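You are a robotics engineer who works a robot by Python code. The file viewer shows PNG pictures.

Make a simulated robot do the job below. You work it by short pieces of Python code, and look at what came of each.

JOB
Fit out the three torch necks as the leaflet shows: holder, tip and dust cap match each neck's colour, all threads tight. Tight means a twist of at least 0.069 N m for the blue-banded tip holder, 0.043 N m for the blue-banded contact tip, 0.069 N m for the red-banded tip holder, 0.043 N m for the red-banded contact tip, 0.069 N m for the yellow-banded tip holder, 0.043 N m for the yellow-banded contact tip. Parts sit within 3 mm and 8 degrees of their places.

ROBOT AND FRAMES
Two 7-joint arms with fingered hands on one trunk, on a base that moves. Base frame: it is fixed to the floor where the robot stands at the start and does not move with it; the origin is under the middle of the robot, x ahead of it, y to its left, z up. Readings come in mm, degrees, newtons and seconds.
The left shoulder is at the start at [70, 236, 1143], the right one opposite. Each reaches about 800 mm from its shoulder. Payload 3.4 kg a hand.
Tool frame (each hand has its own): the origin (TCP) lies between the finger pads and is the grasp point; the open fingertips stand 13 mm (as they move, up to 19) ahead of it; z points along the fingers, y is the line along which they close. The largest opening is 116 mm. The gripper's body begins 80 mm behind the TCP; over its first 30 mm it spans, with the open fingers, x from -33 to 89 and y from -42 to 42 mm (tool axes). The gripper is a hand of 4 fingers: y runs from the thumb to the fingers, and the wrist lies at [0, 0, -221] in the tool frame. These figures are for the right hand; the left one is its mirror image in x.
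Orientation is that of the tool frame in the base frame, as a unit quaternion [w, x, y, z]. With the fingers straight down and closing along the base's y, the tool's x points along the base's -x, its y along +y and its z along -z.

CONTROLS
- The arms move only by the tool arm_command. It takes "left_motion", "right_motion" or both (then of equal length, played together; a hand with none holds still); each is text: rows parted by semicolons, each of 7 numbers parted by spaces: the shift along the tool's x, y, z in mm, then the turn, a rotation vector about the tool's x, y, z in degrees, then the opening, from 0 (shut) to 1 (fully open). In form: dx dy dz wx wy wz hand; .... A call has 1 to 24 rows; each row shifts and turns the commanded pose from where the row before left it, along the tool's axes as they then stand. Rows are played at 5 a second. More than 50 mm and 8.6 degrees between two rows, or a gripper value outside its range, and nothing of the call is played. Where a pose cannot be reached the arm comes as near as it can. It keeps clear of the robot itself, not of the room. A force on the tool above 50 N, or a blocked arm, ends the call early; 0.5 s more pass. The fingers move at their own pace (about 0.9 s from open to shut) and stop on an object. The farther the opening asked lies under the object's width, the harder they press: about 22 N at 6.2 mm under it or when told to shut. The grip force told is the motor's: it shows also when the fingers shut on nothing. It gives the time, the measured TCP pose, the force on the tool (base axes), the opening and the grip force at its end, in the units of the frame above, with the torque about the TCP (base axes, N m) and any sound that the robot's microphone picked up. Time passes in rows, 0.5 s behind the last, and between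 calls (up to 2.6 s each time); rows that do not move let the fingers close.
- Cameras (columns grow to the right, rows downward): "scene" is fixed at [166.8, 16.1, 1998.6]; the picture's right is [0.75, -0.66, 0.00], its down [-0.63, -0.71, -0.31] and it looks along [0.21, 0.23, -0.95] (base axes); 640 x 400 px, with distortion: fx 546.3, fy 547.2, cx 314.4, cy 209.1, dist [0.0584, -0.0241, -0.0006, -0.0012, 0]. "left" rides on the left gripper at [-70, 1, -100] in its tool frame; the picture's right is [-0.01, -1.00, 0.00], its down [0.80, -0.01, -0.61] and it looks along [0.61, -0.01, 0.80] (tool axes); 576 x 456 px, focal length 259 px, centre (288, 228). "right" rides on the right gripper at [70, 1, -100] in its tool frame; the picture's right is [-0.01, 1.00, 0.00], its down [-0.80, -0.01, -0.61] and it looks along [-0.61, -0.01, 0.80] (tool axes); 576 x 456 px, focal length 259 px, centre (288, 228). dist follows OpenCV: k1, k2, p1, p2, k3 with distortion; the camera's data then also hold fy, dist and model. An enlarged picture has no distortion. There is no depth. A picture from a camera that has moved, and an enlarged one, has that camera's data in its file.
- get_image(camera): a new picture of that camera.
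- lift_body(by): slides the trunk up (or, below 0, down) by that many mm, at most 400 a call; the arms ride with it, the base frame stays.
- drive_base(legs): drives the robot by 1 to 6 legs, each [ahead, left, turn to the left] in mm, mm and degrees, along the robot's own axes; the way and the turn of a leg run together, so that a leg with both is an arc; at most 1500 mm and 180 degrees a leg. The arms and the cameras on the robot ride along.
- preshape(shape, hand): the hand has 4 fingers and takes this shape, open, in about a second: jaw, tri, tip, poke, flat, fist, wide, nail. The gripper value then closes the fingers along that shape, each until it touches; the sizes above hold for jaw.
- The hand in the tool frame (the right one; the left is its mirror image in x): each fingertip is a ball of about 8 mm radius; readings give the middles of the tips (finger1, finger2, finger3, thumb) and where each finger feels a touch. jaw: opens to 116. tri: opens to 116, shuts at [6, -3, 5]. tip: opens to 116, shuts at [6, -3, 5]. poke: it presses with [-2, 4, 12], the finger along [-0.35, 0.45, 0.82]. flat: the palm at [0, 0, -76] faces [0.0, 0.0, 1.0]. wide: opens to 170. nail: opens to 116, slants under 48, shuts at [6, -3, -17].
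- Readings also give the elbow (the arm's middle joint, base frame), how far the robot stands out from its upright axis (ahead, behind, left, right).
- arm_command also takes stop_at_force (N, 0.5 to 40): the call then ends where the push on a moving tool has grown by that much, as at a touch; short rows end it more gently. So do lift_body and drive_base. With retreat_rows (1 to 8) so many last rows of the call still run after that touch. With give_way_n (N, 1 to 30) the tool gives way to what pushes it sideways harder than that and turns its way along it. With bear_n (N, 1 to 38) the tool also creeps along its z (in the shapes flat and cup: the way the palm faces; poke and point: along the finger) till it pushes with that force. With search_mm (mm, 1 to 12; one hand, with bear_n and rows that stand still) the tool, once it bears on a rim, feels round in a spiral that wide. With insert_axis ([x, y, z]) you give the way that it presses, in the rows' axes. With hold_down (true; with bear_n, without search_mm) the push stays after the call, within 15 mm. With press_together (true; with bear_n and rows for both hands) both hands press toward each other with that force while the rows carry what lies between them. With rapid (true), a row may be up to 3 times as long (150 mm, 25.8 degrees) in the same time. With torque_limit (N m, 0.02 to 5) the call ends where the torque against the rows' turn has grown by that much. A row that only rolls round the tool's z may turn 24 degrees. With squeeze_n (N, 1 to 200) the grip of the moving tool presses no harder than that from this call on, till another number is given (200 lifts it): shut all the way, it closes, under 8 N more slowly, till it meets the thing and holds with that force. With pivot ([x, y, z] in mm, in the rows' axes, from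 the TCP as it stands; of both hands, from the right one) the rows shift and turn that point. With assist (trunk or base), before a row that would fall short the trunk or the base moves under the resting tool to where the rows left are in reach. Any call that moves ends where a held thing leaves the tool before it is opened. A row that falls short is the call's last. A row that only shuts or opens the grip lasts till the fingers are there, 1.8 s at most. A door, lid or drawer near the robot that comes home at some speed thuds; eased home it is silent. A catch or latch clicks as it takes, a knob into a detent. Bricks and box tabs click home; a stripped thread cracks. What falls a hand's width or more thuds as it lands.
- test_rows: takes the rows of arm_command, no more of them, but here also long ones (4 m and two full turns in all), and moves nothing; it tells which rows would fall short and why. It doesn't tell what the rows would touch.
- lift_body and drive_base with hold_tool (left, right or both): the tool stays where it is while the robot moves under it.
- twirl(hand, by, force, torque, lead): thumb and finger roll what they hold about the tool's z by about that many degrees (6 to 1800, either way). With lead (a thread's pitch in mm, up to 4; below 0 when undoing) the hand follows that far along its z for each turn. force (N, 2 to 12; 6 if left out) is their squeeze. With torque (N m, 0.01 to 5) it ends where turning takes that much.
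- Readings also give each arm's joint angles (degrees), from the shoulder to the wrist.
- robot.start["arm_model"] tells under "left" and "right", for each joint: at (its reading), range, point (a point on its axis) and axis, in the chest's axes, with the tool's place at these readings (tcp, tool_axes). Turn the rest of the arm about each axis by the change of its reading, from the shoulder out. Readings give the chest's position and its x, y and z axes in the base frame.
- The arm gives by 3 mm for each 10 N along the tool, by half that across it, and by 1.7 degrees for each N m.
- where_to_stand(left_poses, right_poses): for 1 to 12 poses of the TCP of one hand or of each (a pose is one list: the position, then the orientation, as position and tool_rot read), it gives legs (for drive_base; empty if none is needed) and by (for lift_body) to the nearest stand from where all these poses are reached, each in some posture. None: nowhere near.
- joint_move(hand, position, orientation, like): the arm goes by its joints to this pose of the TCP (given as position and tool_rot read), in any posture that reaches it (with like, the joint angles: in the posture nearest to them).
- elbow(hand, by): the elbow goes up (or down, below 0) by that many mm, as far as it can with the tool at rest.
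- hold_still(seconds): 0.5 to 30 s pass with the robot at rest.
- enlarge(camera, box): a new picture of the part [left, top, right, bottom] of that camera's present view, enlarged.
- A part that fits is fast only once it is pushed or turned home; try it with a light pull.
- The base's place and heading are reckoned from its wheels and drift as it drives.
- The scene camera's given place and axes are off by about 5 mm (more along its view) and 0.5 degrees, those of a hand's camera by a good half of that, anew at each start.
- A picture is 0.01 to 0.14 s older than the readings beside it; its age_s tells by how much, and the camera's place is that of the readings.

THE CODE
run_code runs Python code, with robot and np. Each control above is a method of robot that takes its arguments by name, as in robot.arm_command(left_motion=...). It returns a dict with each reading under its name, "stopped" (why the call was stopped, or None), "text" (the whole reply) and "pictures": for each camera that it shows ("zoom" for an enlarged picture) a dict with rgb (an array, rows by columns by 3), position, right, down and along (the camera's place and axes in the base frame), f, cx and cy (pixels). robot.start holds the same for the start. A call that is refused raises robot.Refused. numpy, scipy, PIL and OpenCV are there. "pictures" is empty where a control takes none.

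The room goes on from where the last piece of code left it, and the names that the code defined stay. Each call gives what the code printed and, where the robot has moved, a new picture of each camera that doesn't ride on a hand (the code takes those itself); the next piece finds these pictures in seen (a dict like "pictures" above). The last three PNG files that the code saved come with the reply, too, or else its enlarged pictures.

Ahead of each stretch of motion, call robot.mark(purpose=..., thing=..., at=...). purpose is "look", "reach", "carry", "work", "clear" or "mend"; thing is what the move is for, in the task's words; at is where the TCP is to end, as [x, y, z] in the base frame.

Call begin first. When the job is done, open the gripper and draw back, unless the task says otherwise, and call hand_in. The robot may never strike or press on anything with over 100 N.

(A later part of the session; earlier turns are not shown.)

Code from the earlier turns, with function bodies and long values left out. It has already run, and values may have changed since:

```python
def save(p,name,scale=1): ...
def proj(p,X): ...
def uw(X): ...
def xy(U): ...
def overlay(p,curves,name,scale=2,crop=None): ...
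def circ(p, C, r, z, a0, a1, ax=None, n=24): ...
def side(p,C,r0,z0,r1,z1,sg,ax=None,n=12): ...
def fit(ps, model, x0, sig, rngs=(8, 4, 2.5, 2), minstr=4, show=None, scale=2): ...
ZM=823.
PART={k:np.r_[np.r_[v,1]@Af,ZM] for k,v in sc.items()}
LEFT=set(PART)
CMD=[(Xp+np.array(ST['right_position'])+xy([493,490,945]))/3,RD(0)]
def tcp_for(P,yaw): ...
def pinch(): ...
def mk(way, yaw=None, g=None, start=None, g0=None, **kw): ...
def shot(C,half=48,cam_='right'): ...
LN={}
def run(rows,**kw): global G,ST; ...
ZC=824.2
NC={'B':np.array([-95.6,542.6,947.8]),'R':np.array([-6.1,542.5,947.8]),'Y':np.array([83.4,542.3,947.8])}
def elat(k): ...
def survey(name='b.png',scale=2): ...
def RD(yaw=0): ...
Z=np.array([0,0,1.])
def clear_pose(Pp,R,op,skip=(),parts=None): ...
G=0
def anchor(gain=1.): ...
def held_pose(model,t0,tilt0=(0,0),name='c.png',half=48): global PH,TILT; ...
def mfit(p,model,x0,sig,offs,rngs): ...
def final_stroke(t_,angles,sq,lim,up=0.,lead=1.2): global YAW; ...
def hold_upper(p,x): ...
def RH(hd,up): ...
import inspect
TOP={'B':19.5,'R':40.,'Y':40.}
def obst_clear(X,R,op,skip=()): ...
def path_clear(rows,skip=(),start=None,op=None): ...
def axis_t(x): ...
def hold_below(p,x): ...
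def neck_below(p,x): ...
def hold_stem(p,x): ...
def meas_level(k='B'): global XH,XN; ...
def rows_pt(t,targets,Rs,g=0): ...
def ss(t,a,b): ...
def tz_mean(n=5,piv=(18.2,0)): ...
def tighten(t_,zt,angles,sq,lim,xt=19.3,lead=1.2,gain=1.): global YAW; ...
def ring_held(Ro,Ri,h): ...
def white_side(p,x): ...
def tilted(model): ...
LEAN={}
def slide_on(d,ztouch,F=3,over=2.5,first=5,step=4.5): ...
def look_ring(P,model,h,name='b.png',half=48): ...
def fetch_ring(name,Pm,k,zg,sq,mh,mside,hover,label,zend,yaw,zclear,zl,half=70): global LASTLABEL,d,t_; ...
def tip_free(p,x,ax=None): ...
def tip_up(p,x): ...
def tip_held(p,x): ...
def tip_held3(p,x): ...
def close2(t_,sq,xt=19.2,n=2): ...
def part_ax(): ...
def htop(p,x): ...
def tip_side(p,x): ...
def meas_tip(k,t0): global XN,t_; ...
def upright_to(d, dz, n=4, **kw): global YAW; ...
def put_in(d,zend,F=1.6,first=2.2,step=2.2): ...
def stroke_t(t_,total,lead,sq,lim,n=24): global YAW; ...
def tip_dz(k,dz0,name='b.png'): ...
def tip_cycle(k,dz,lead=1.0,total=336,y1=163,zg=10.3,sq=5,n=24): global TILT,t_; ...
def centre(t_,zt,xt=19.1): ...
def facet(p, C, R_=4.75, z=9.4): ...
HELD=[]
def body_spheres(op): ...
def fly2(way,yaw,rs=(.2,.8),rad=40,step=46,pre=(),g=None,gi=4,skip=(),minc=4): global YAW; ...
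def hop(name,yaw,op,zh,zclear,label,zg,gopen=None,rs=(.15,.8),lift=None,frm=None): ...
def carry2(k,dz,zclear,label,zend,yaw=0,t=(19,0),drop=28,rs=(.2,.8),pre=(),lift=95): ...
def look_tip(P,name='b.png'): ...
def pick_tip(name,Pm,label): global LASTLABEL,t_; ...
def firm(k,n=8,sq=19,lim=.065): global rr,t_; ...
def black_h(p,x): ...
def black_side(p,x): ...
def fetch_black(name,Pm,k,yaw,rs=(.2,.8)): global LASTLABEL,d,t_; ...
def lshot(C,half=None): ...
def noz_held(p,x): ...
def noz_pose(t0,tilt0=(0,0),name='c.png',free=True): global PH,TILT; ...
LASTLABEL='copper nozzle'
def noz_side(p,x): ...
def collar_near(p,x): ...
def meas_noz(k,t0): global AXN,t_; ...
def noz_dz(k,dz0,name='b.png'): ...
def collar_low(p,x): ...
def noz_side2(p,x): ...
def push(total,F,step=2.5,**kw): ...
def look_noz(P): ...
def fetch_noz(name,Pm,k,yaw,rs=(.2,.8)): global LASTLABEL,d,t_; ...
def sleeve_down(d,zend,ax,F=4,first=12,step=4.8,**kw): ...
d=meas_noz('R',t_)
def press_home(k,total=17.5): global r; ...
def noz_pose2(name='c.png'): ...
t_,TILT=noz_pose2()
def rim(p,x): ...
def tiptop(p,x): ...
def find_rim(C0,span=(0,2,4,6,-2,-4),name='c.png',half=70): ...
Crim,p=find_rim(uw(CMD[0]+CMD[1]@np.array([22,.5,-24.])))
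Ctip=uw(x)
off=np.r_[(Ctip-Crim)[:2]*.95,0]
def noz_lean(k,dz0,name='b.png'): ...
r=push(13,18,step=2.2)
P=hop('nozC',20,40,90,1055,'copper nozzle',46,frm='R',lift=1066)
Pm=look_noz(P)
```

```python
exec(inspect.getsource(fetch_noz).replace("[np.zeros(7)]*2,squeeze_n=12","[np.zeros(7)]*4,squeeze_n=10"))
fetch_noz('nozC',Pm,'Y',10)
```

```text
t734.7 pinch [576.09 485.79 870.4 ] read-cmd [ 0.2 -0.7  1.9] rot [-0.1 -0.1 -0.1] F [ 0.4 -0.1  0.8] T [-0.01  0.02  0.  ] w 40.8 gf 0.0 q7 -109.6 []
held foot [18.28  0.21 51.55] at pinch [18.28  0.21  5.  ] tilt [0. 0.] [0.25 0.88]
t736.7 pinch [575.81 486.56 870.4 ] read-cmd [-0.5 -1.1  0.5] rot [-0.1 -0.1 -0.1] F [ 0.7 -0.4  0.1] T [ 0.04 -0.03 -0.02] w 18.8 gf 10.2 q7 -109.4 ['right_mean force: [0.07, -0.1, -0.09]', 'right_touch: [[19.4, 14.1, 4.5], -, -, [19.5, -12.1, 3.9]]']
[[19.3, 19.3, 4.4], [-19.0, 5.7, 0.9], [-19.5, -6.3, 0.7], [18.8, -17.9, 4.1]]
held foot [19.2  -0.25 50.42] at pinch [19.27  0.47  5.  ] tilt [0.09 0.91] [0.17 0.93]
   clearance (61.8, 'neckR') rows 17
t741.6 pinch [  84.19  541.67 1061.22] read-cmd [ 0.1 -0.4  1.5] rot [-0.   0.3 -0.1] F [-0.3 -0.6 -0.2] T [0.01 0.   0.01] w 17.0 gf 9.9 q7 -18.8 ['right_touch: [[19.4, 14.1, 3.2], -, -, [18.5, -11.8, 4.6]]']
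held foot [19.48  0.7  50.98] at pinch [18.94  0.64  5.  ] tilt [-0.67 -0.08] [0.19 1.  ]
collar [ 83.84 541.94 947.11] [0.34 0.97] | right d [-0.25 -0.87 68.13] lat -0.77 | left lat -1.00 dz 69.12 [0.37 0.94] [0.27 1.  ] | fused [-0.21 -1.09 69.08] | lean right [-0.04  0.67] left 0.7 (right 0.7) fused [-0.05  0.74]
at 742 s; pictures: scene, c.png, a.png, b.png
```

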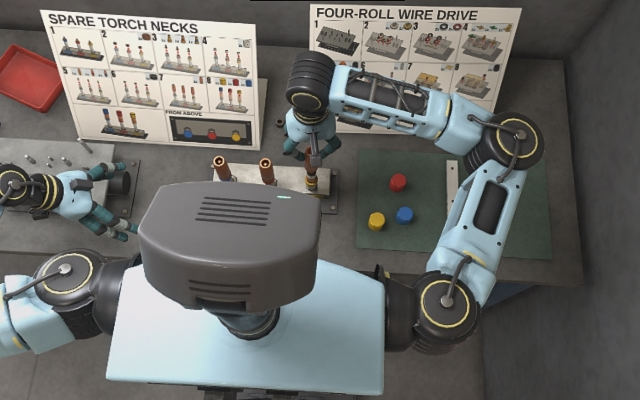

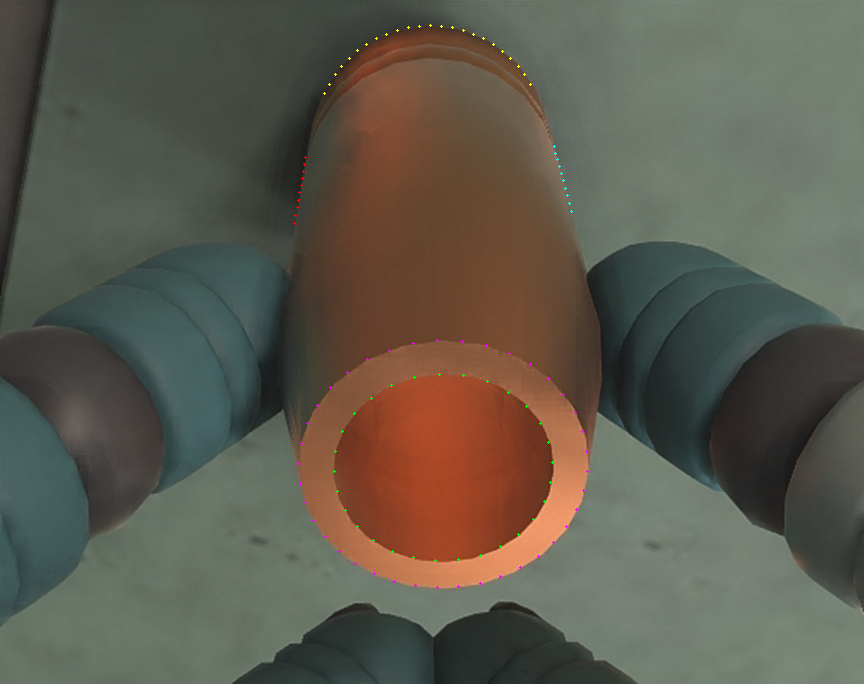

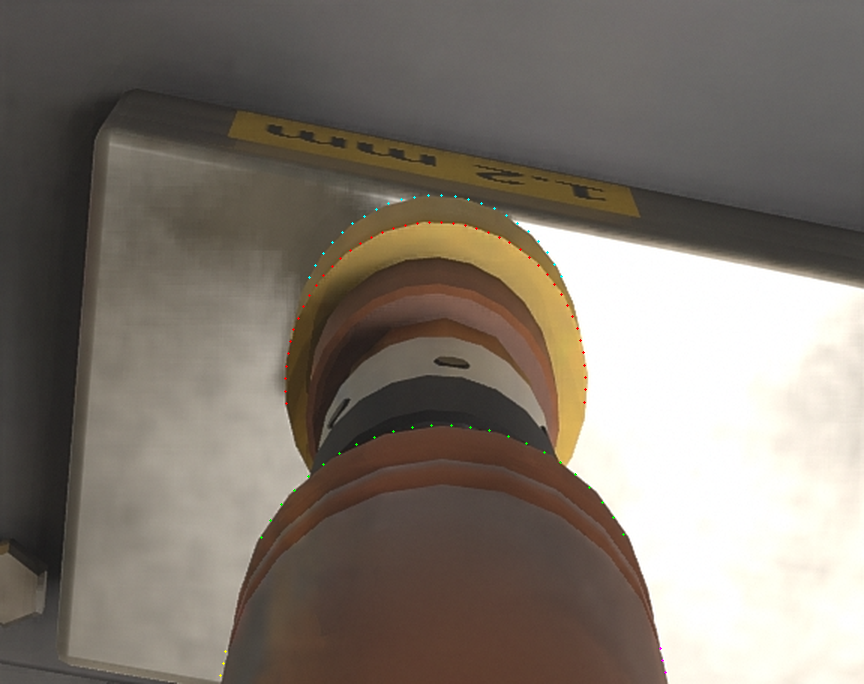

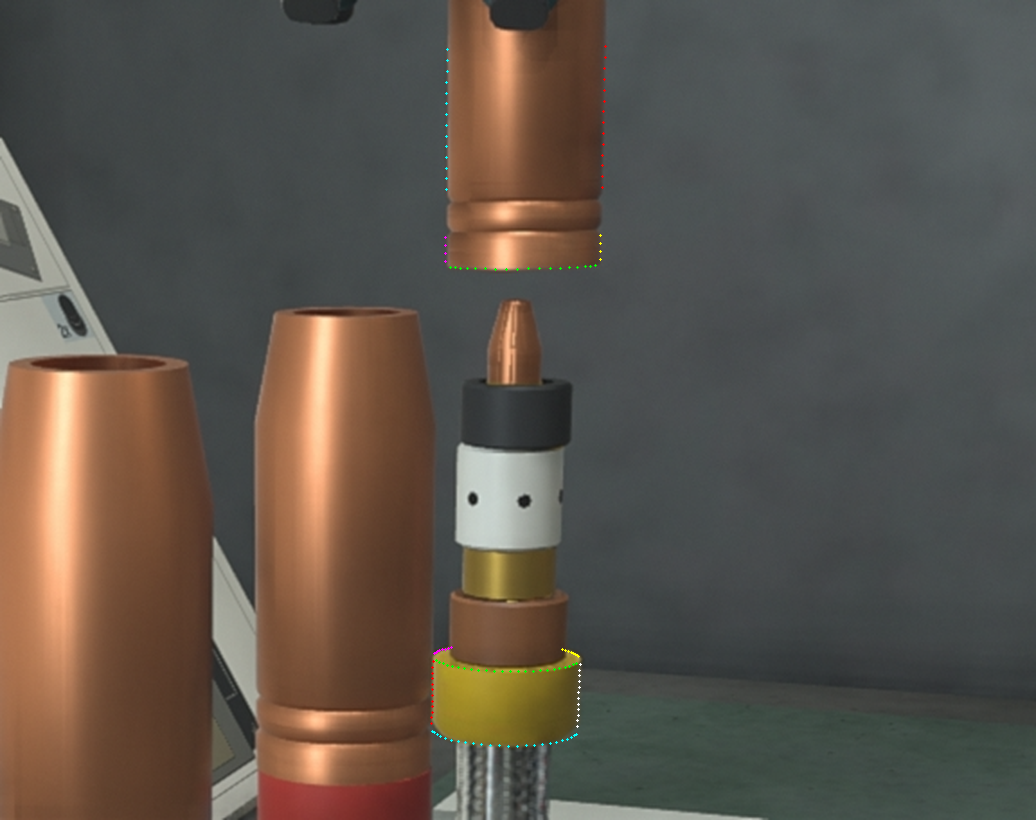

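```python
r=sleeve_down(d-[0,-.25,0],4,AXN,first=9)
dz,ln=noz_lean('Y',9.5); t_=noz_pose(t_,tuple(TILT))
```

```text
planned end [ 84.45 541.91 996.14]
t745.2 pinch [  84.45  541.91 1001.66] read-cmd [ 0.4 -1.1  0.8] rot [ 0.2  0.1 -0.1] F [-0.6 -0.6 -3.4] T [0.08 0.04 0.01] w 17.0 gf 10.1 q7 -19.2 ['right_touch: [[18.3, 13.7, 3.4], -, -, [18.7, -11.9, 3.8]]', "stopped in row 14 (right hand): the force on the tool changed by as much as was asked; the commanded pose now lies on the row's line, as far along as the tool got"]
left: lat -0.35 dz 10.14 lean -0.1 [0.34 1.  ] [0.38 0.97]
held foot [19.76  1.27 51.6 ] at pinch [18.94  0.57  5.  ] tilt [-1.01 -0.86] [0.2  0.97]
at 745 s; pictures: scene, b.png, c.png
```

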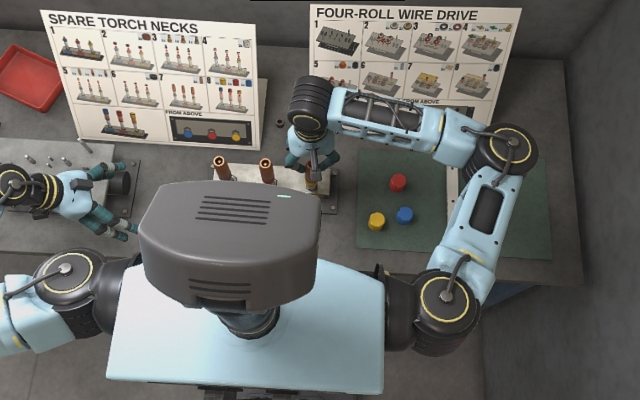

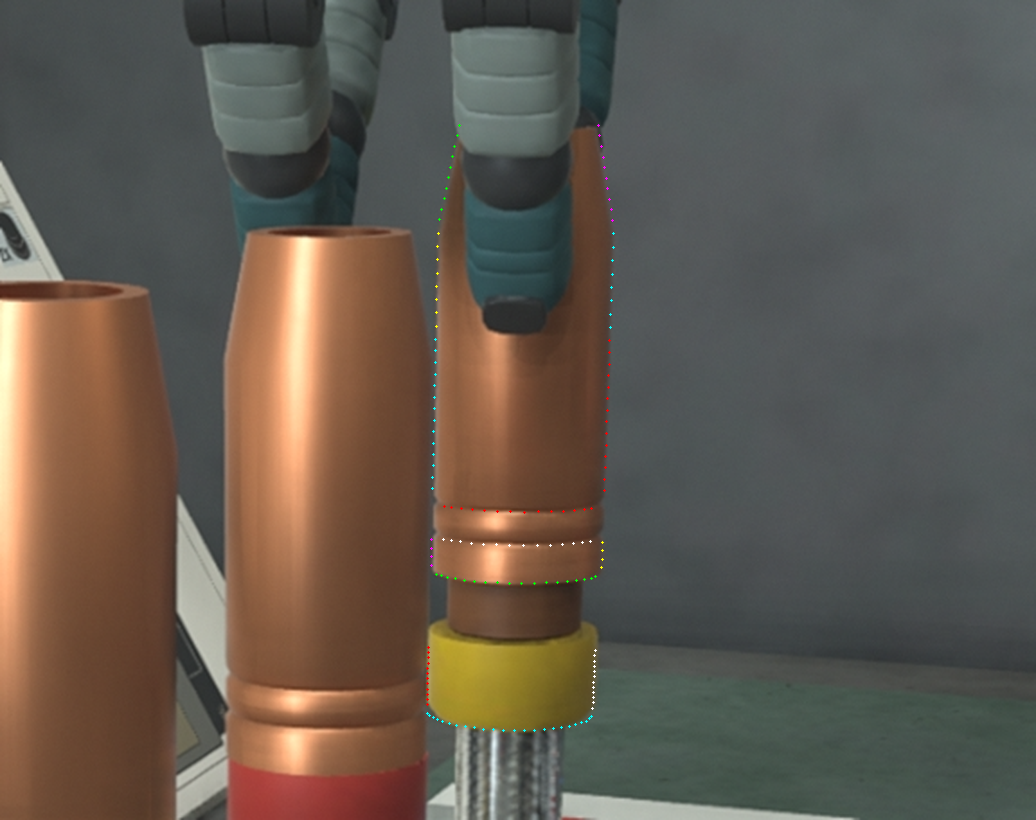

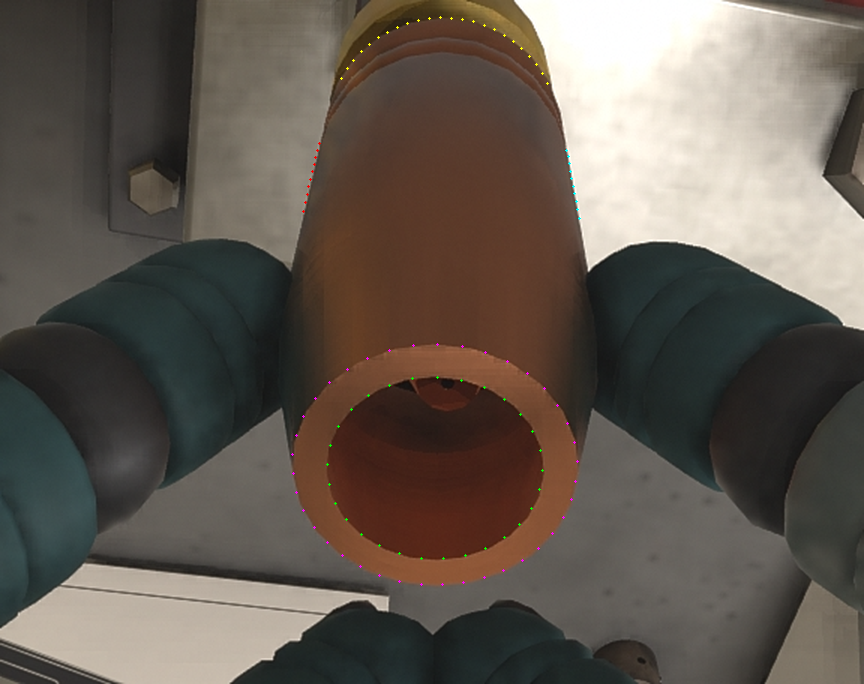

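```python
robot.mark(purpose='work',thing=LASTLABEL,at=list(CMD[0]-[0,0,9.5]))
dn=CMD[1].T@[0,0,-18/7]
r=run([np.r_[dn+([0,.3,0] if i<2 else 0),0,0,0,0] for i in range(7)],stop_at_force=21,squeeze_n=24); print(r['right_fingertips'])
dz,ln=noz_lean('Y',1.2)
```

```text
t746.9 pinch [ 83.86 541.81 983.65] read-cmd [2.6 0.3 8.2] rot [-0.2  0.1 -0.2] F [ 0.7 -0.7 12.1] T [-0.23 -0.01  0.  ] w 17.4 gf 22.2 q7 -20.0 ['right_touch: [[18.8, 14.5, 3.7], -, -, [18.9, -10.8, 3.3]]', 'heard: snap']
[[19.3, 19.3, 4.4], [-18.9, 4.7, 1.1], [-19.0, -5.0, 1.3], [19.2, -15.7, 2.3]]
left: lat -0.23 dz 0.69 lean 0.2 [0.22 1.  ] [0.29 0.94]
at 747 s; pictures: scene, b.png
```

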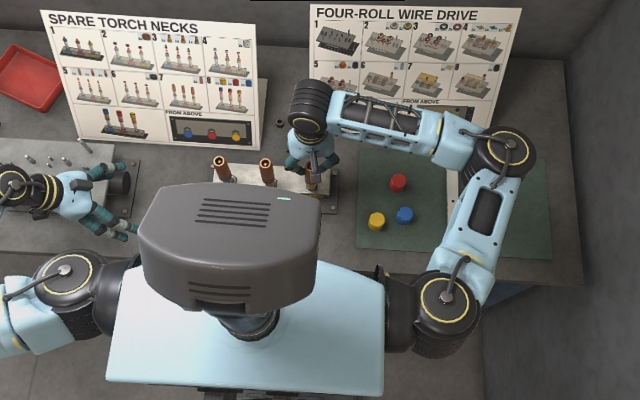

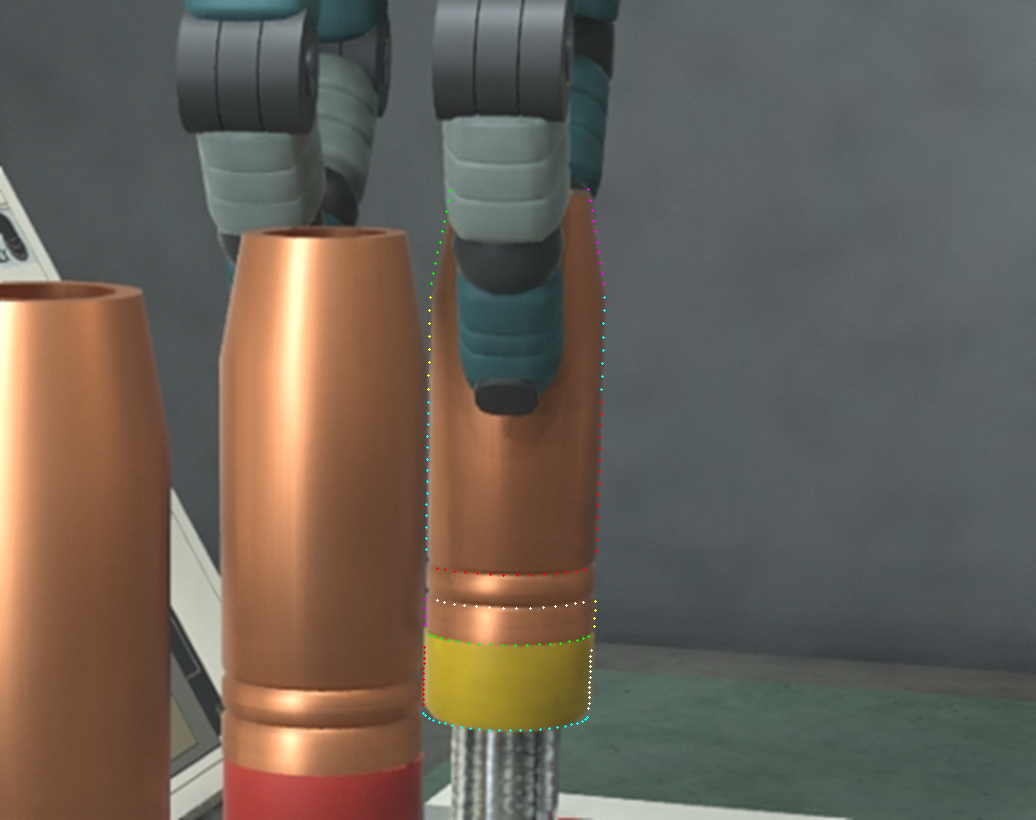

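```python
r=run([np.r_[CMD[1].T@[0,0,2.6],0,0,0,0] for i in range(4)],stop_at_force=16)
dz,ln=noz_lean('Y',.8); TOP['Y']=69.2
for nm in ('capB','capR','capY'):
    print(nm,[(y,)+clear_pose(np.r_[PART[nm][:2],ZC+21],RD(y),48,skip=(nm,)) for y in range(-120,121,15)])
```

```text
t748.2 pinch [ 83.86 541.81 994.05] read-cmd [ 1.  -0.3 -1.4] rot [ 0.1  0.  -0.1] F [-0.4  0.5 -8. ] T [ 0.13  0.06 -0.04] w 17.3 gf 21.4 q7 -19.2 ['right_touch: [[18.3, 14.6, 3.5], -, -, [19.8, -11.0, 3.4]]']
left: lat -0.20 dz 0.55 lean -0.2 [0.24 1.  ] [0.27 0.89]
capB [(-120, 20.1, 'capY'), (-105, 21.0, 'capR'), (-90, 15.6, 'capR'), (-75, 14.5, 'capR'), (-60, 12.6, 'capR'), (-45, 2.7, 'capR'), (-30, -0.5, 'capR'), (-15, 5.4, 'capR'), (0, 5.3, 'capY'), (15, 2.5, 'capY'), (30, 4.8, 'capY'), (45, -4.2, 'capY'), (60, -8.6, 'capY'), (75, -8.2, 'capY'), (90, 2.9, 'capY'), (105, 14.5, 'capR'), (120, 4.1, 'capY')]
capR [(-120, 0.0, 'capB'), (-105, 7.2, 'capB'), (-90, 15.6, 'capB'), (-75, 14.5, 'capB'), (-60, 17.9, 'capB'), (-45, 24.8, 'capB'), (-30, 33.7, 'capB'), (-15, 43.3, 'capB'), (0, 46.3, 'capB'), (15, 46.3, 'capB'), (30, 46.3, 'capB'), (45, 38.5, 'capB'), (60, 29.1, 'capB'), (75, 21.0, 'capB'), (90, 15.6, 'capB'), (105, 14.5, 'capB'), (120, 12.6, 'capB')]
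capY [(-120, -8.6, 'capB'), (-105, -8.2, 'capB'), (-90, 2.9, 'capB'), (-75, 15.7, 'capB'), (-60, 4.1, 'capB'), (-45, -7.3, 'capB'), (-30, -8.6, 'capB'), (-15, -5.3, 'capB'), (0, 5.3, 'capB'), (15, 2.5, 'capB'), (30, 4.8, 'capB'), (45, 11.3, 'capB'), (60, 20.1, 'capB'), (75, 29.5, 'capB'), (90, 33.5, 'capB'), (105, 33.5, 'capB'), (120, 33.5, 'capB')]
at 748 s; pictures: scene, b.png
```

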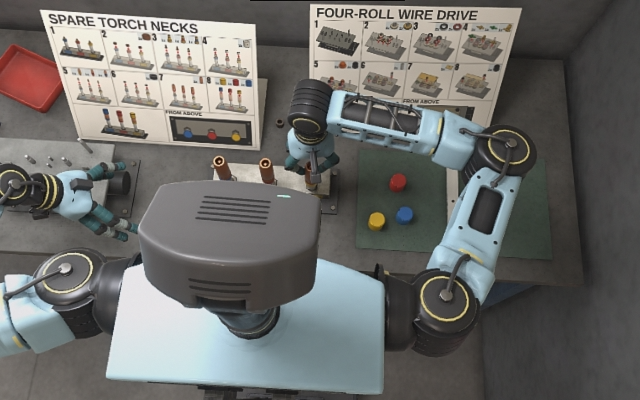

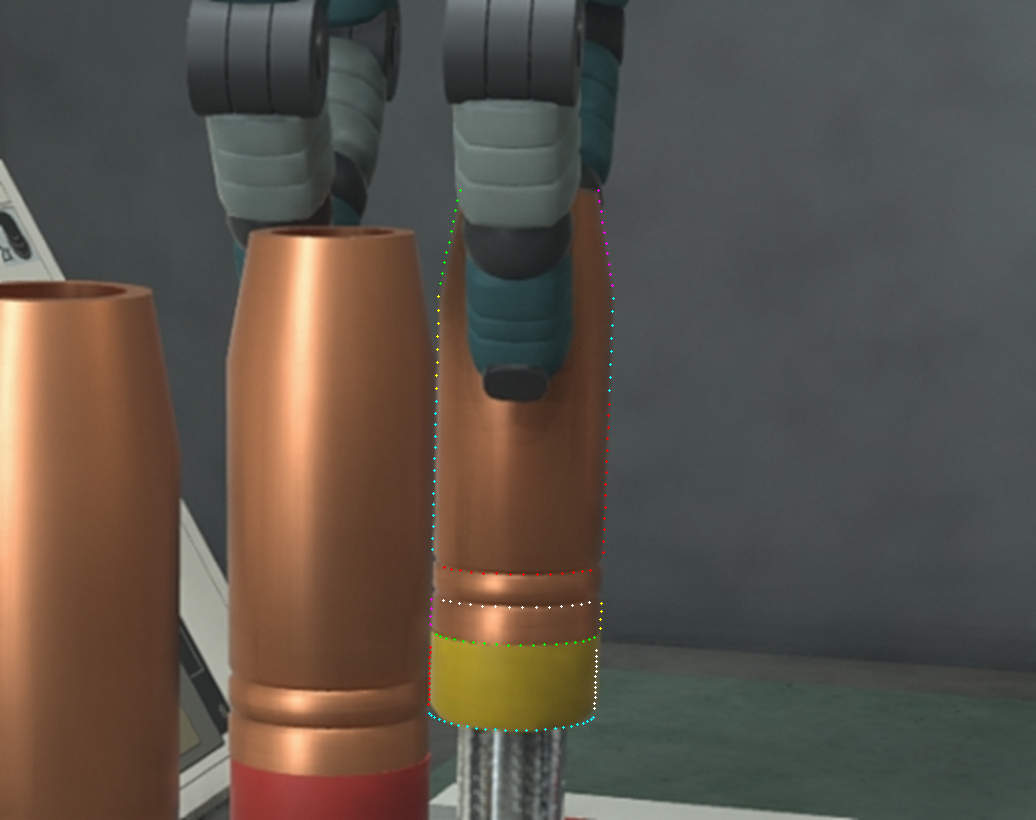

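```python
P=hop('capR',10,48,58,1050,'red dust cap',21,gopen=48,lift=1062)
anchor(); p=survey('a.png',1.2)
def cap_free(p,x,ax=None):
    C=x[:3]; R_,h,Rt=x[3:6]
    return [circ(p,C,R_,.3,-60,60,ax),side(p,C,R_,3,R_,24,1,ax),side(p,C,R_,3,R_,24,-1,ax),circ(p,C,Rt,h,0,360,ax,n=48)]
ps=shot(xy(P+[0,0,20]),half=70); save(ps,'b.png',1.5)
pl=lshot(xy(np.r_[PART['capY'][:2],ZM+15]),half=24); save(pl,'c.png',1.5)
```

```text
t750.6 pinch [ 83.86 541.81 994.05] read-cmd [ 1.7 -1.3 -2.4] rot [ 0.3  0.1 -0.1] F [ 0.1 -0.6  0. ] T [-0.01  0.01 -0.01] w 48.1 gf 0.1 q7 -19.4 ['right_mean force: [-0.03, -0.06, -0.48]']
   clearance (26.9, 'neckY') rows 10
t753.9 pinch [277.2 583.4 882.2] read-cmd [-0.7 -0.6  1.8] rot [-0.  -0.  -0.2] F [-1.   0.1 -0.4] T [-0.01 -0.06  0.01] w 48.7 gf 0.2 q7 -50.4 []
at 754 s; pictures: scene, a.png, b.png, c.png
```

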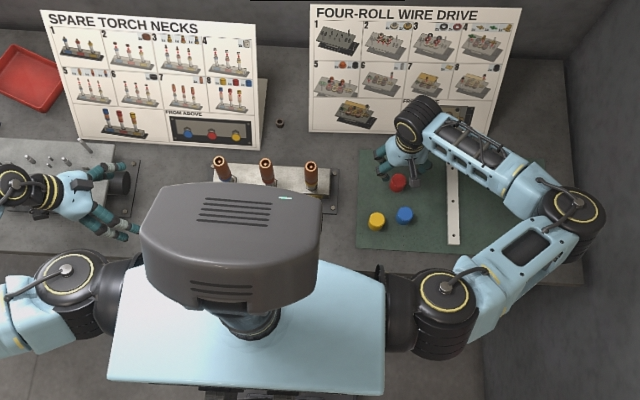

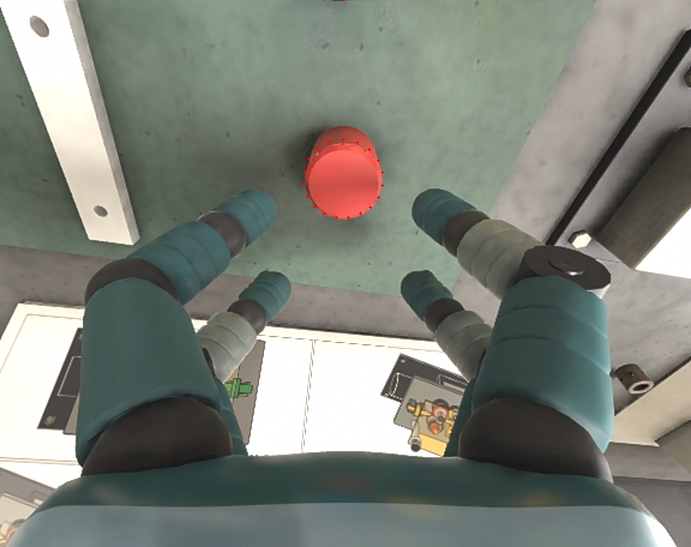

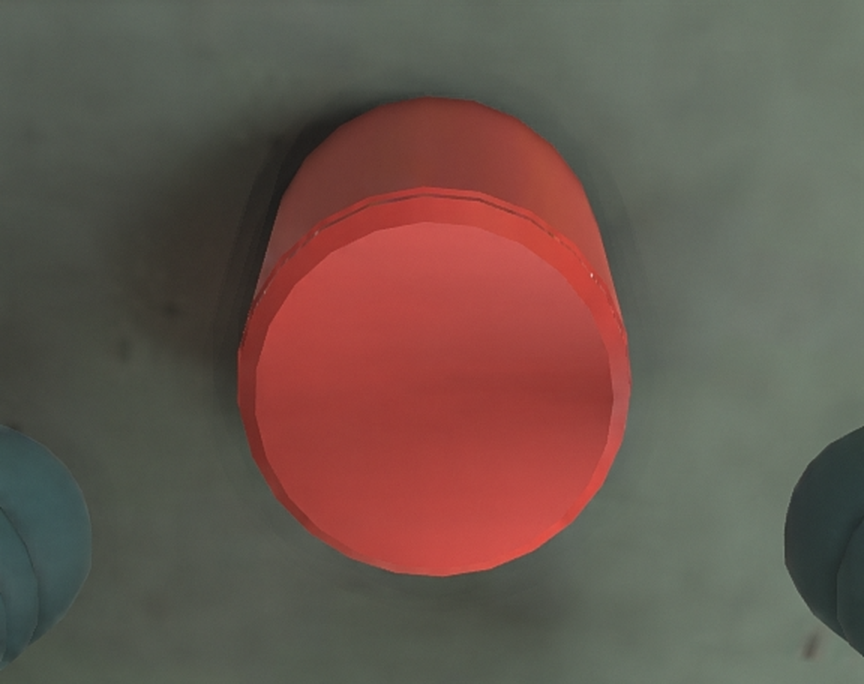

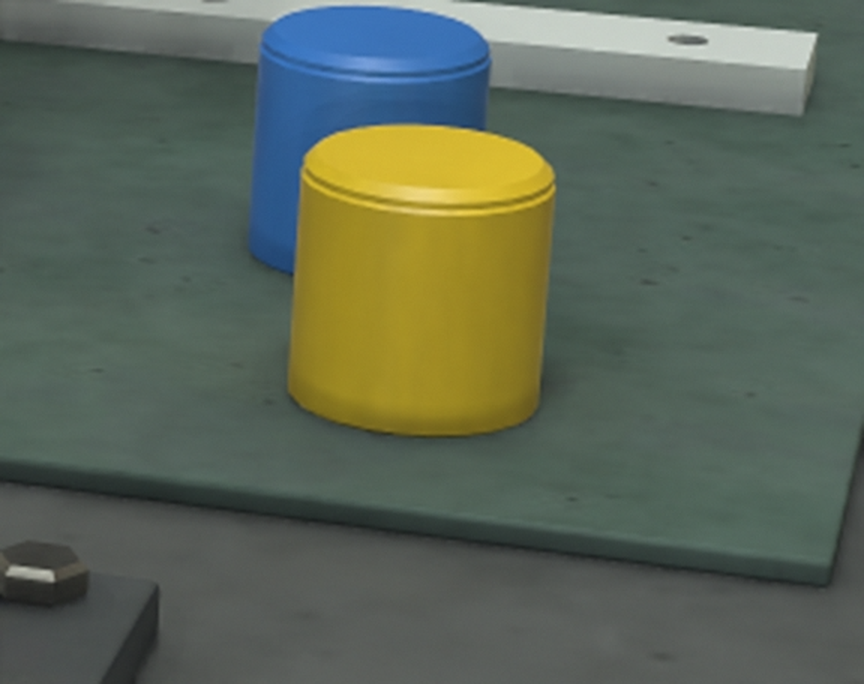

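```python
best=None
for R0_,h0 in [(16.6,32),(17,32.5),(16.3,31.5)]:
  for a in (-1.5,0,1.5):
    x,q=fit(ps,cap_free,np.r_[xy(P+[0,a,0]),R0_,h0,R0_-1.8],[3,3,.5,1,2,1],rngs=(14,8,4,2.5,2),minstr=3); sc=q[1]**2/(q[0]+.4)
    if best is None or sc>best[0]: best=(sc,x,q)
_,x,q=best; print(uw(x[:3]),x[3:],q)
overlay(ps,[proj(ps,c_) for c_ in cap_free(ps,x)],'b.png',1.5)
```

```text
[276.93 583.67 824.24] [16.8  31.59 16.86] [0.25 1.  ]
at 754 s; pictures: b.png
```

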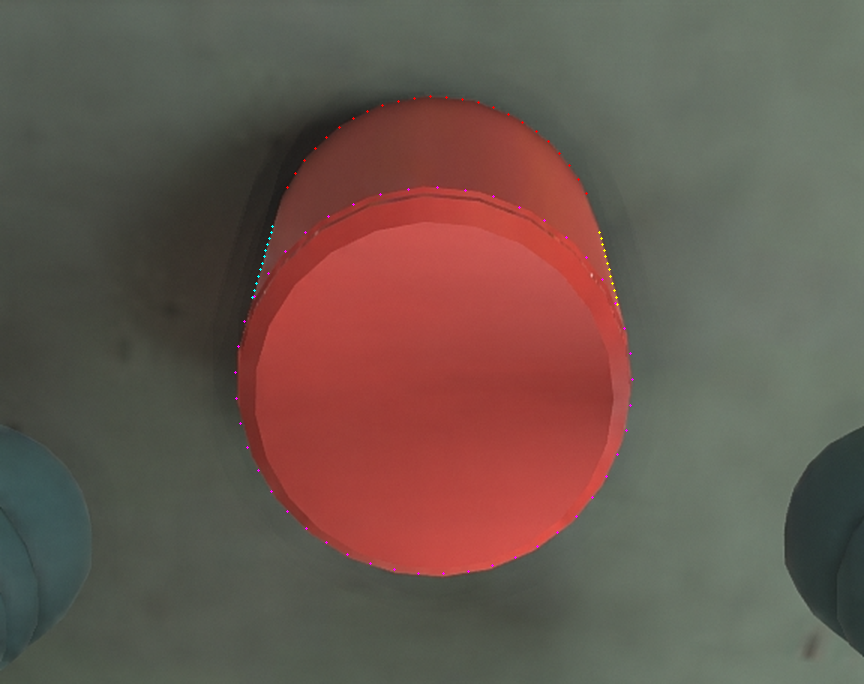

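```python
def cap_up(p,x): return cap_free(p,np.r_[x[:3],16.8,31.6,16.85])
def cap_h(p,x):
    C=x[:3]; ax=CMD[1]@np.array([np.sin(np.radians(x[3])),np.sin(np.radians(x[4])),-1]) if len(x)>3 else None
    return [circ(p,C,16.8,.3,-55,55,ax),circ(p,C,16.85,31.6,125,235,ax),circ(p,C,16.85,31.6,-55,55,ax),circ(p,C,15.05,33.4,-100,100,ax,n=30)]
def cap_side(p,x):
    C=x[:3]
    return [side(p,C,16.8,1,16.8,11,1,n=10),side(p,C,16.8,1,16.8,11,-1,n=10),circ(p,C,16.6,.1,-70,70,n=18)]
def meas_cap(k):
    global t_
    t_=held_pose(cap_h,t_,tilt0=tuple(TILT),name=None,half=84); xr=CMD[0]+CMD[1]@t_; e=elat(k); dz0=uw(xr)[2]-NC[k][2]
    pl=lshot(LN[k][:3]+[0,0,42],half={'B':88,'R':66,'Y':54}[k])
    xl,ql=fit(pl,collar_low,LN[k][:3],[1,1,1.5],rngs=(12,8,6,4,2.5,2)); xl=xl+[0,0,.6]
    xs,qs=mfit(pl,cap_side,xl[:3]+[0,0,dz0],[1,1,2],[np.array([0,0,z_])+e*l_ for z_ in (0,2,4,-2) for l_ in (0,1.5,-1.5)],(6,4,2.5,2)); dl=xs-xl[:3]; dl=dl-e*LEAN[k]*dl[2]
    pr=shot((xr+xy(NC[k]-[0,0,6]))/2+CMD[1][:,0]*12,half=56)
    cm=lambda p,x:[circ(p,x[:3],13.2,-12.3,-55,55),circ(p,x[:3],13.3,0,-55,55),side(p,x[:3],13.4,13,13.4,40,1),side(p,x[:3],13.4,13,13.4,40,-1)]
    xn,qn=mfit(pr,cm,xr-[0,0,dl[2]-.8],[2,2,.7],[CMD[1]@np.array([a_,b_,0.]) for a_ in (0,1.5,-1.5) for b_ in (0,1.5,-1.5,3,-3)],(10,6,4,2.5,2))
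    d=xr-xn; ty=CMD[1][:,1]; df=np.linalg.lstsq(np.array([ty/.1,e/.2,Z/.3,CMD[1][:,0]/1.5]),np.array([ty@d/.1,e@dl/.2,dl[2]/.3,CMD[1][:,0]@d/1.5]),rcond=None)[0]
    print('right d',uw(d),qn,'lat %.2f'%(e@d),'| left lat %.2f dz %.2f'%(e@dl,dl[2]),ql,qs,'| fused',uw(df))
    overlay(pr,[proj(pr,c_) for c_ in cm(pr,xn)+cap_h(pr,np.r_[xr,TILT])],'a.png',1.5)
    overlay(pl,[proj(pl,c_) for c_ in cap_side(pl,xs)+collar_low(pl,xl-[0,0,.6])],'b.png',1.8)
    return uw(df)
def fetch_cap(name,Pm,k,yaw,label,rs=(.2,.8)):
    global t_,d,LASTLABEL
    P0=pinch(); T_=Pm+[0,0,22]-uw(CMD[1][:,1])*.4
    rows=mk([np.r_[T_[:2],P0[2]-.4*(P0[2]-T_[2])],T_],n=4,rad=8)+[np.r_[np.zeros(6),G/116]]+[np.zeros(7)]*4
    r=run(rows,squeeze_n=8); print('   tips',r['right_fingertips']); LEFT.discard(name); LASTLABEL=label
    t_=held_pose(cap_h,[19,0,27],name='c.png',half=84); HELD[:]=[(19,0,10,18)]
    assert abs(t_[0]-19.1)<2.5 and abs(t_[1])<2.5 and np.abs(TILT).max()<5
    r=carry2(k,73.5+t_[2]-5,1068,label,39+22,yaw=yaw,t=(t_[0],t_[1]),drop=20,rs=rs,lift=110); assert not r['stopped']
    d=meas_cap(k)
fetch_cap('capR',uw(x[:3]),'R',10,'red dust cap')
```

```text
t757.1 pinch [277.32 583.74 846.24] read-cmd [0.8 0.1 2.6] rot [-0.1  0.   0.3] F [0.3 0.1 0.3] T [ 0.   -0.03  0.  ] w 17.2 gf 8.2 q7 -51.9 ['right_mean force: [0.2, -0.02, 0.15]', 'right_touch: [[18.7, 17.7, 4.8], -, -, [19.5, -16.0, 4.7]]']
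   tips [[18.5, 23.5, 5.5], [-19.5, 6.2, 4.0], [-19.7, -6.5, 4.3], [18.8, -20.6, 4.4]]
held [18.61  0.94 27.16] tilt [-0.72  0.45] [0.3  0.86]
   clearance (32.7, 'neckY') rows 13
t761.2 pinch [  -4.83  541.6  1043.46] read-cmd [ 1.5 -0.3  0. ] rot [-0.1  0.   0.3] F [-0.6 -0.7 -0.3] T [ 0.01 -0.01  0.03] w 18.0 gf 8.2 q7 -15.4 ['right_touch: [[17.8, 17.8, 5.0], -, -, [18.8, -15.2, 4.4]]']
held [18.29  1.01 26.76] tilt [-0.72  0.73] [0.32 0.86]
right d [ 2.36 -1.01 75.03] [0.34 0.78] lat -1.72 | left lat -1.88 dz 75.79 [0.42 1.  ] [0.25 1.  ] | fused [ 2.39 -1.16 75.79]
at 761 s; pictures: scene, c.png, a.png, b.png
```

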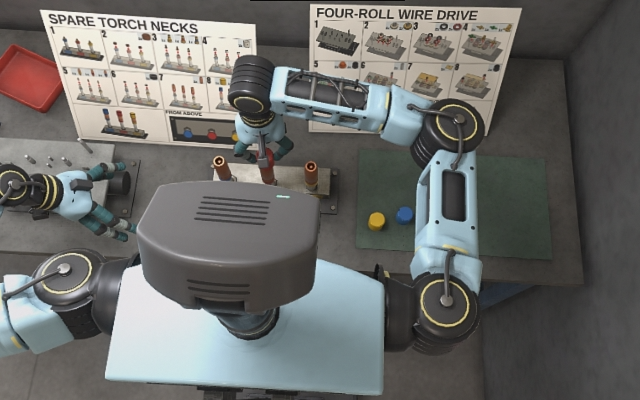

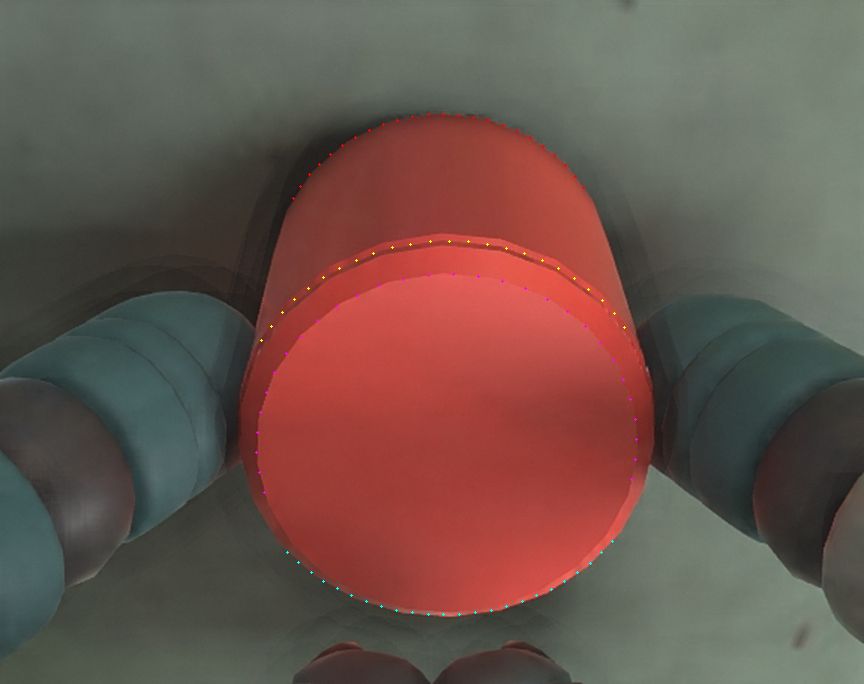

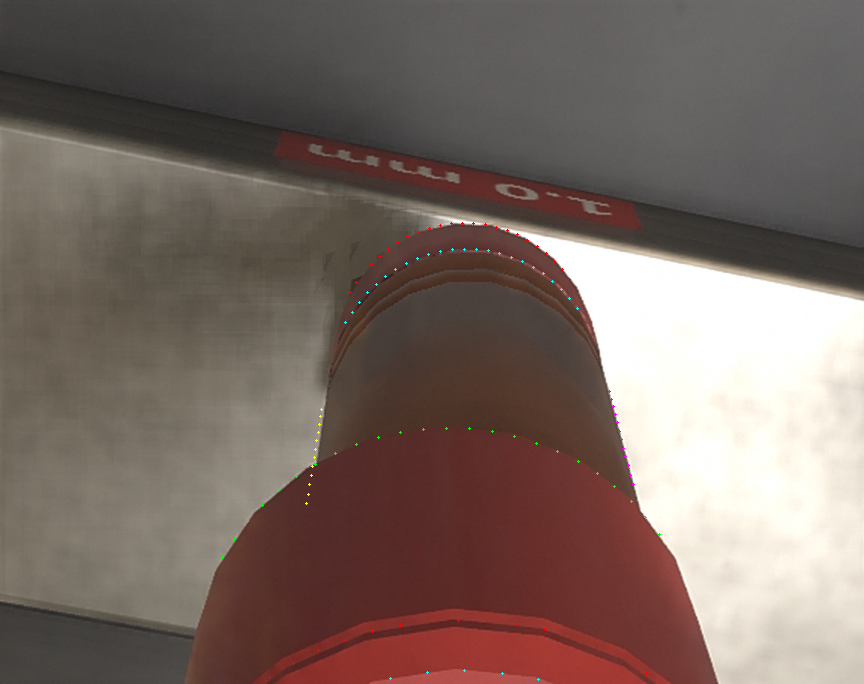

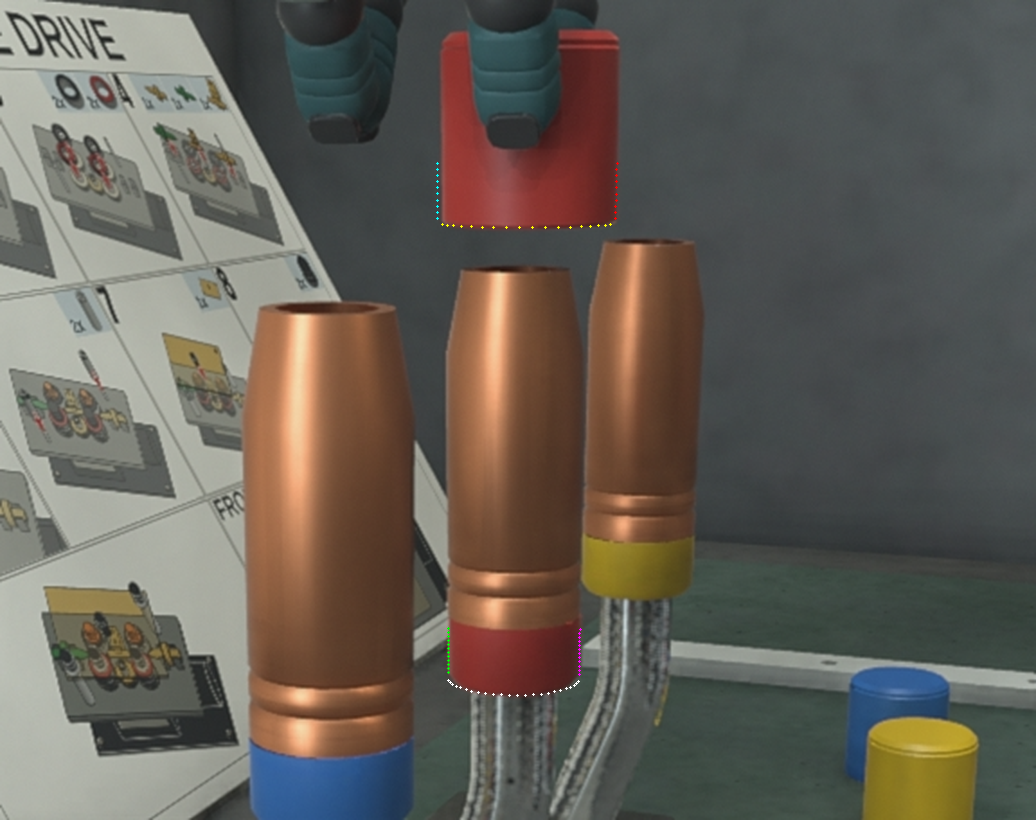

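```python
def cap_dz(k,dz0,name='b.png',dzs=(0,2,4,6,8,-2,-4)):
    pl=lshot(LN[k][:3]+[0,0,34],half={'B':76,'R':57,'Y':46}[k]); e=elat(k)
    xl,ql=fit(pl,collar_low,LN[k][:3],[1,1,1.5],rngs=(12,8,6,4,2.5,2)); xl=xl+[0,0,.6]
    xs,qs=mfit(pl,cap_side,xl[:3]+[0,0,dz0],[1,1,2],[np.array([0,0,z_]) for z_ in dzs],(6,4,2.5,2)); dl=xs-xl[:3]
    print('left: lat %.2f dz %.2f'%(e@dl-LEAN[k]*dl[2],dl[2]),ql,qs)
    overlay(pl,[proj(pl,c_) for c_ in cap_side(pl,xs)+collar_low(pl,xl-[0,0,.6])],name,1.8); return dl[2]
z0=pinch()[2]
r=sleeve_down(d,37,part_ax(),first=7)
dz=cap_dz('R',d[2]-(z0-pinch()[2])); t_=held_pose(cap_h,t_,tilt0=tuple(TILT),name='c.png',half=84)
```

```text
t763.5 pinch [  -6.9   542.54 1004.65] read-cmd [ 2.5 -2.4  0.5] rot [ 0.2 -0.   0.3] F [-0.4  0.2  0.5] T [ 0.03  0.03 -0.01] w 18.0 gf 8.0 q7 -15.4 ['right_touch: [[18.3, 18.7, 5.2], -, -, [18.1, -15.1, 5.2]]']
left: lat -0.07 dz 38.14 [0.35 1.  ] [0.95 0.95]
held [16.32  0.97 26.71] tilt [4.   0.82] [0.34 0.88]
at 763 s; pictures: scene, b.png, c.png
```

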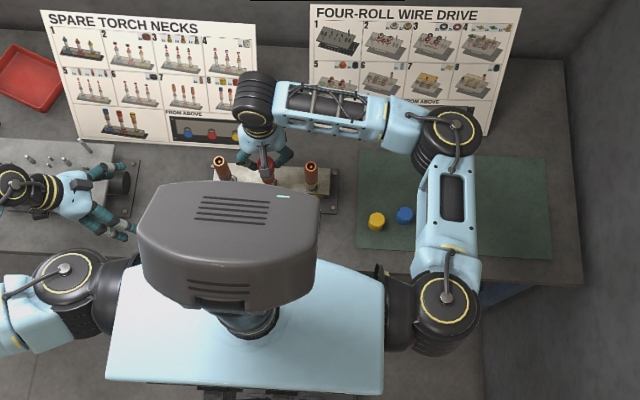

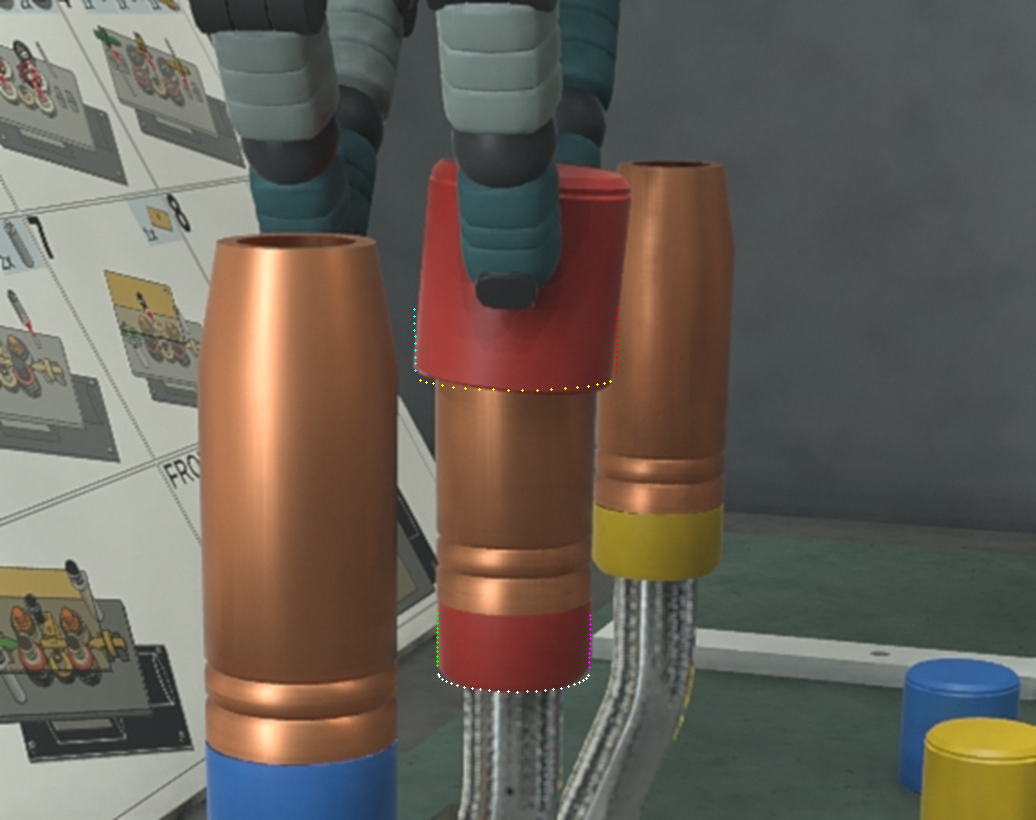

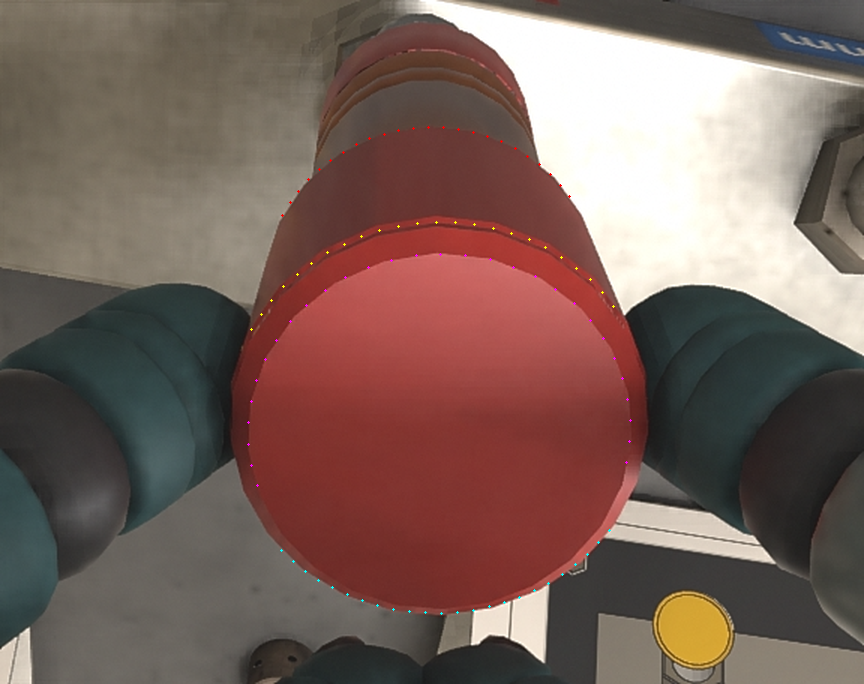

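```python
robot.mark(purpose='work',thing=LASTLABEL,at=list(CMD[0]-[0,0,2]))
r=run([np.r_[-1.6,.3,0,0,0,0,0]]); t_=held_pose(cap_h,t_+[1.6,0,0],tilt0=(0,0),name='c.png',half=84)
if abs(TILT[0])<2:
    r=push(8,10,step=2,squeeze_n=16); print(r['right_fingertips'])
    t_=held_pose(cap_h,t_,tilt0=tuple(TILT),name='c.png',half=84)
dz=cap_dz('R',38,dzs=(0,1,-1,-2,-3,-4))
```

```text
t764.0 pinch [  -7.47  544.06 1004.67] read-cmd [ 1.6 -1.4  1.9] rot [ 0.  -0.1  0.3] F [ 0.6 -0.7 -0.4] T [0.01 0.01 0.02] w 18.0 gf 8.0 q7 -15.8 ['right_touch: [[18.0, 18.5, 5.0], -, -, [19.4, -15.6, 4.1]]']
held [18.28  1.02 26.72] tilt [-0.63  0.69] [0.35 0.96]
   planned end [ -7.47 544.06 996.67]
t765.6 pinch [  -7.47  544.06 1002.57] read-cmd [ 2.6 -1.1  0.8] rot [-0.1 -0.   0.3] F [0.2 1.2 3.8] T [-0.07 -0.03  0.  ] w 18.0 gf 16.1 q7 -15.8 ['right_touch: [[19.6, 17.1, 3.9], -, -, [19.3, -15.1, 4.3]]', "stopped in row 4 (right hand): the force on the tool changed by as much as was asked; the commanded pose now lies on the row's line, as far along as the tool got"]
[[19.0, 22.0, 3.8], [-19.0, 5.0, 2.5], [-18.9, -5.0, 2.7], [18.5, -20.9, 4.3]]
held [18.47  0.86 25.94] tilt [-1.19  0.58] [0.31 0.92]
left: lat 0.25 dz 36.43 [0.38 1.  ] [0.41 1.  ]
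at 766 s; pictures: scene, c.png, b.png
```

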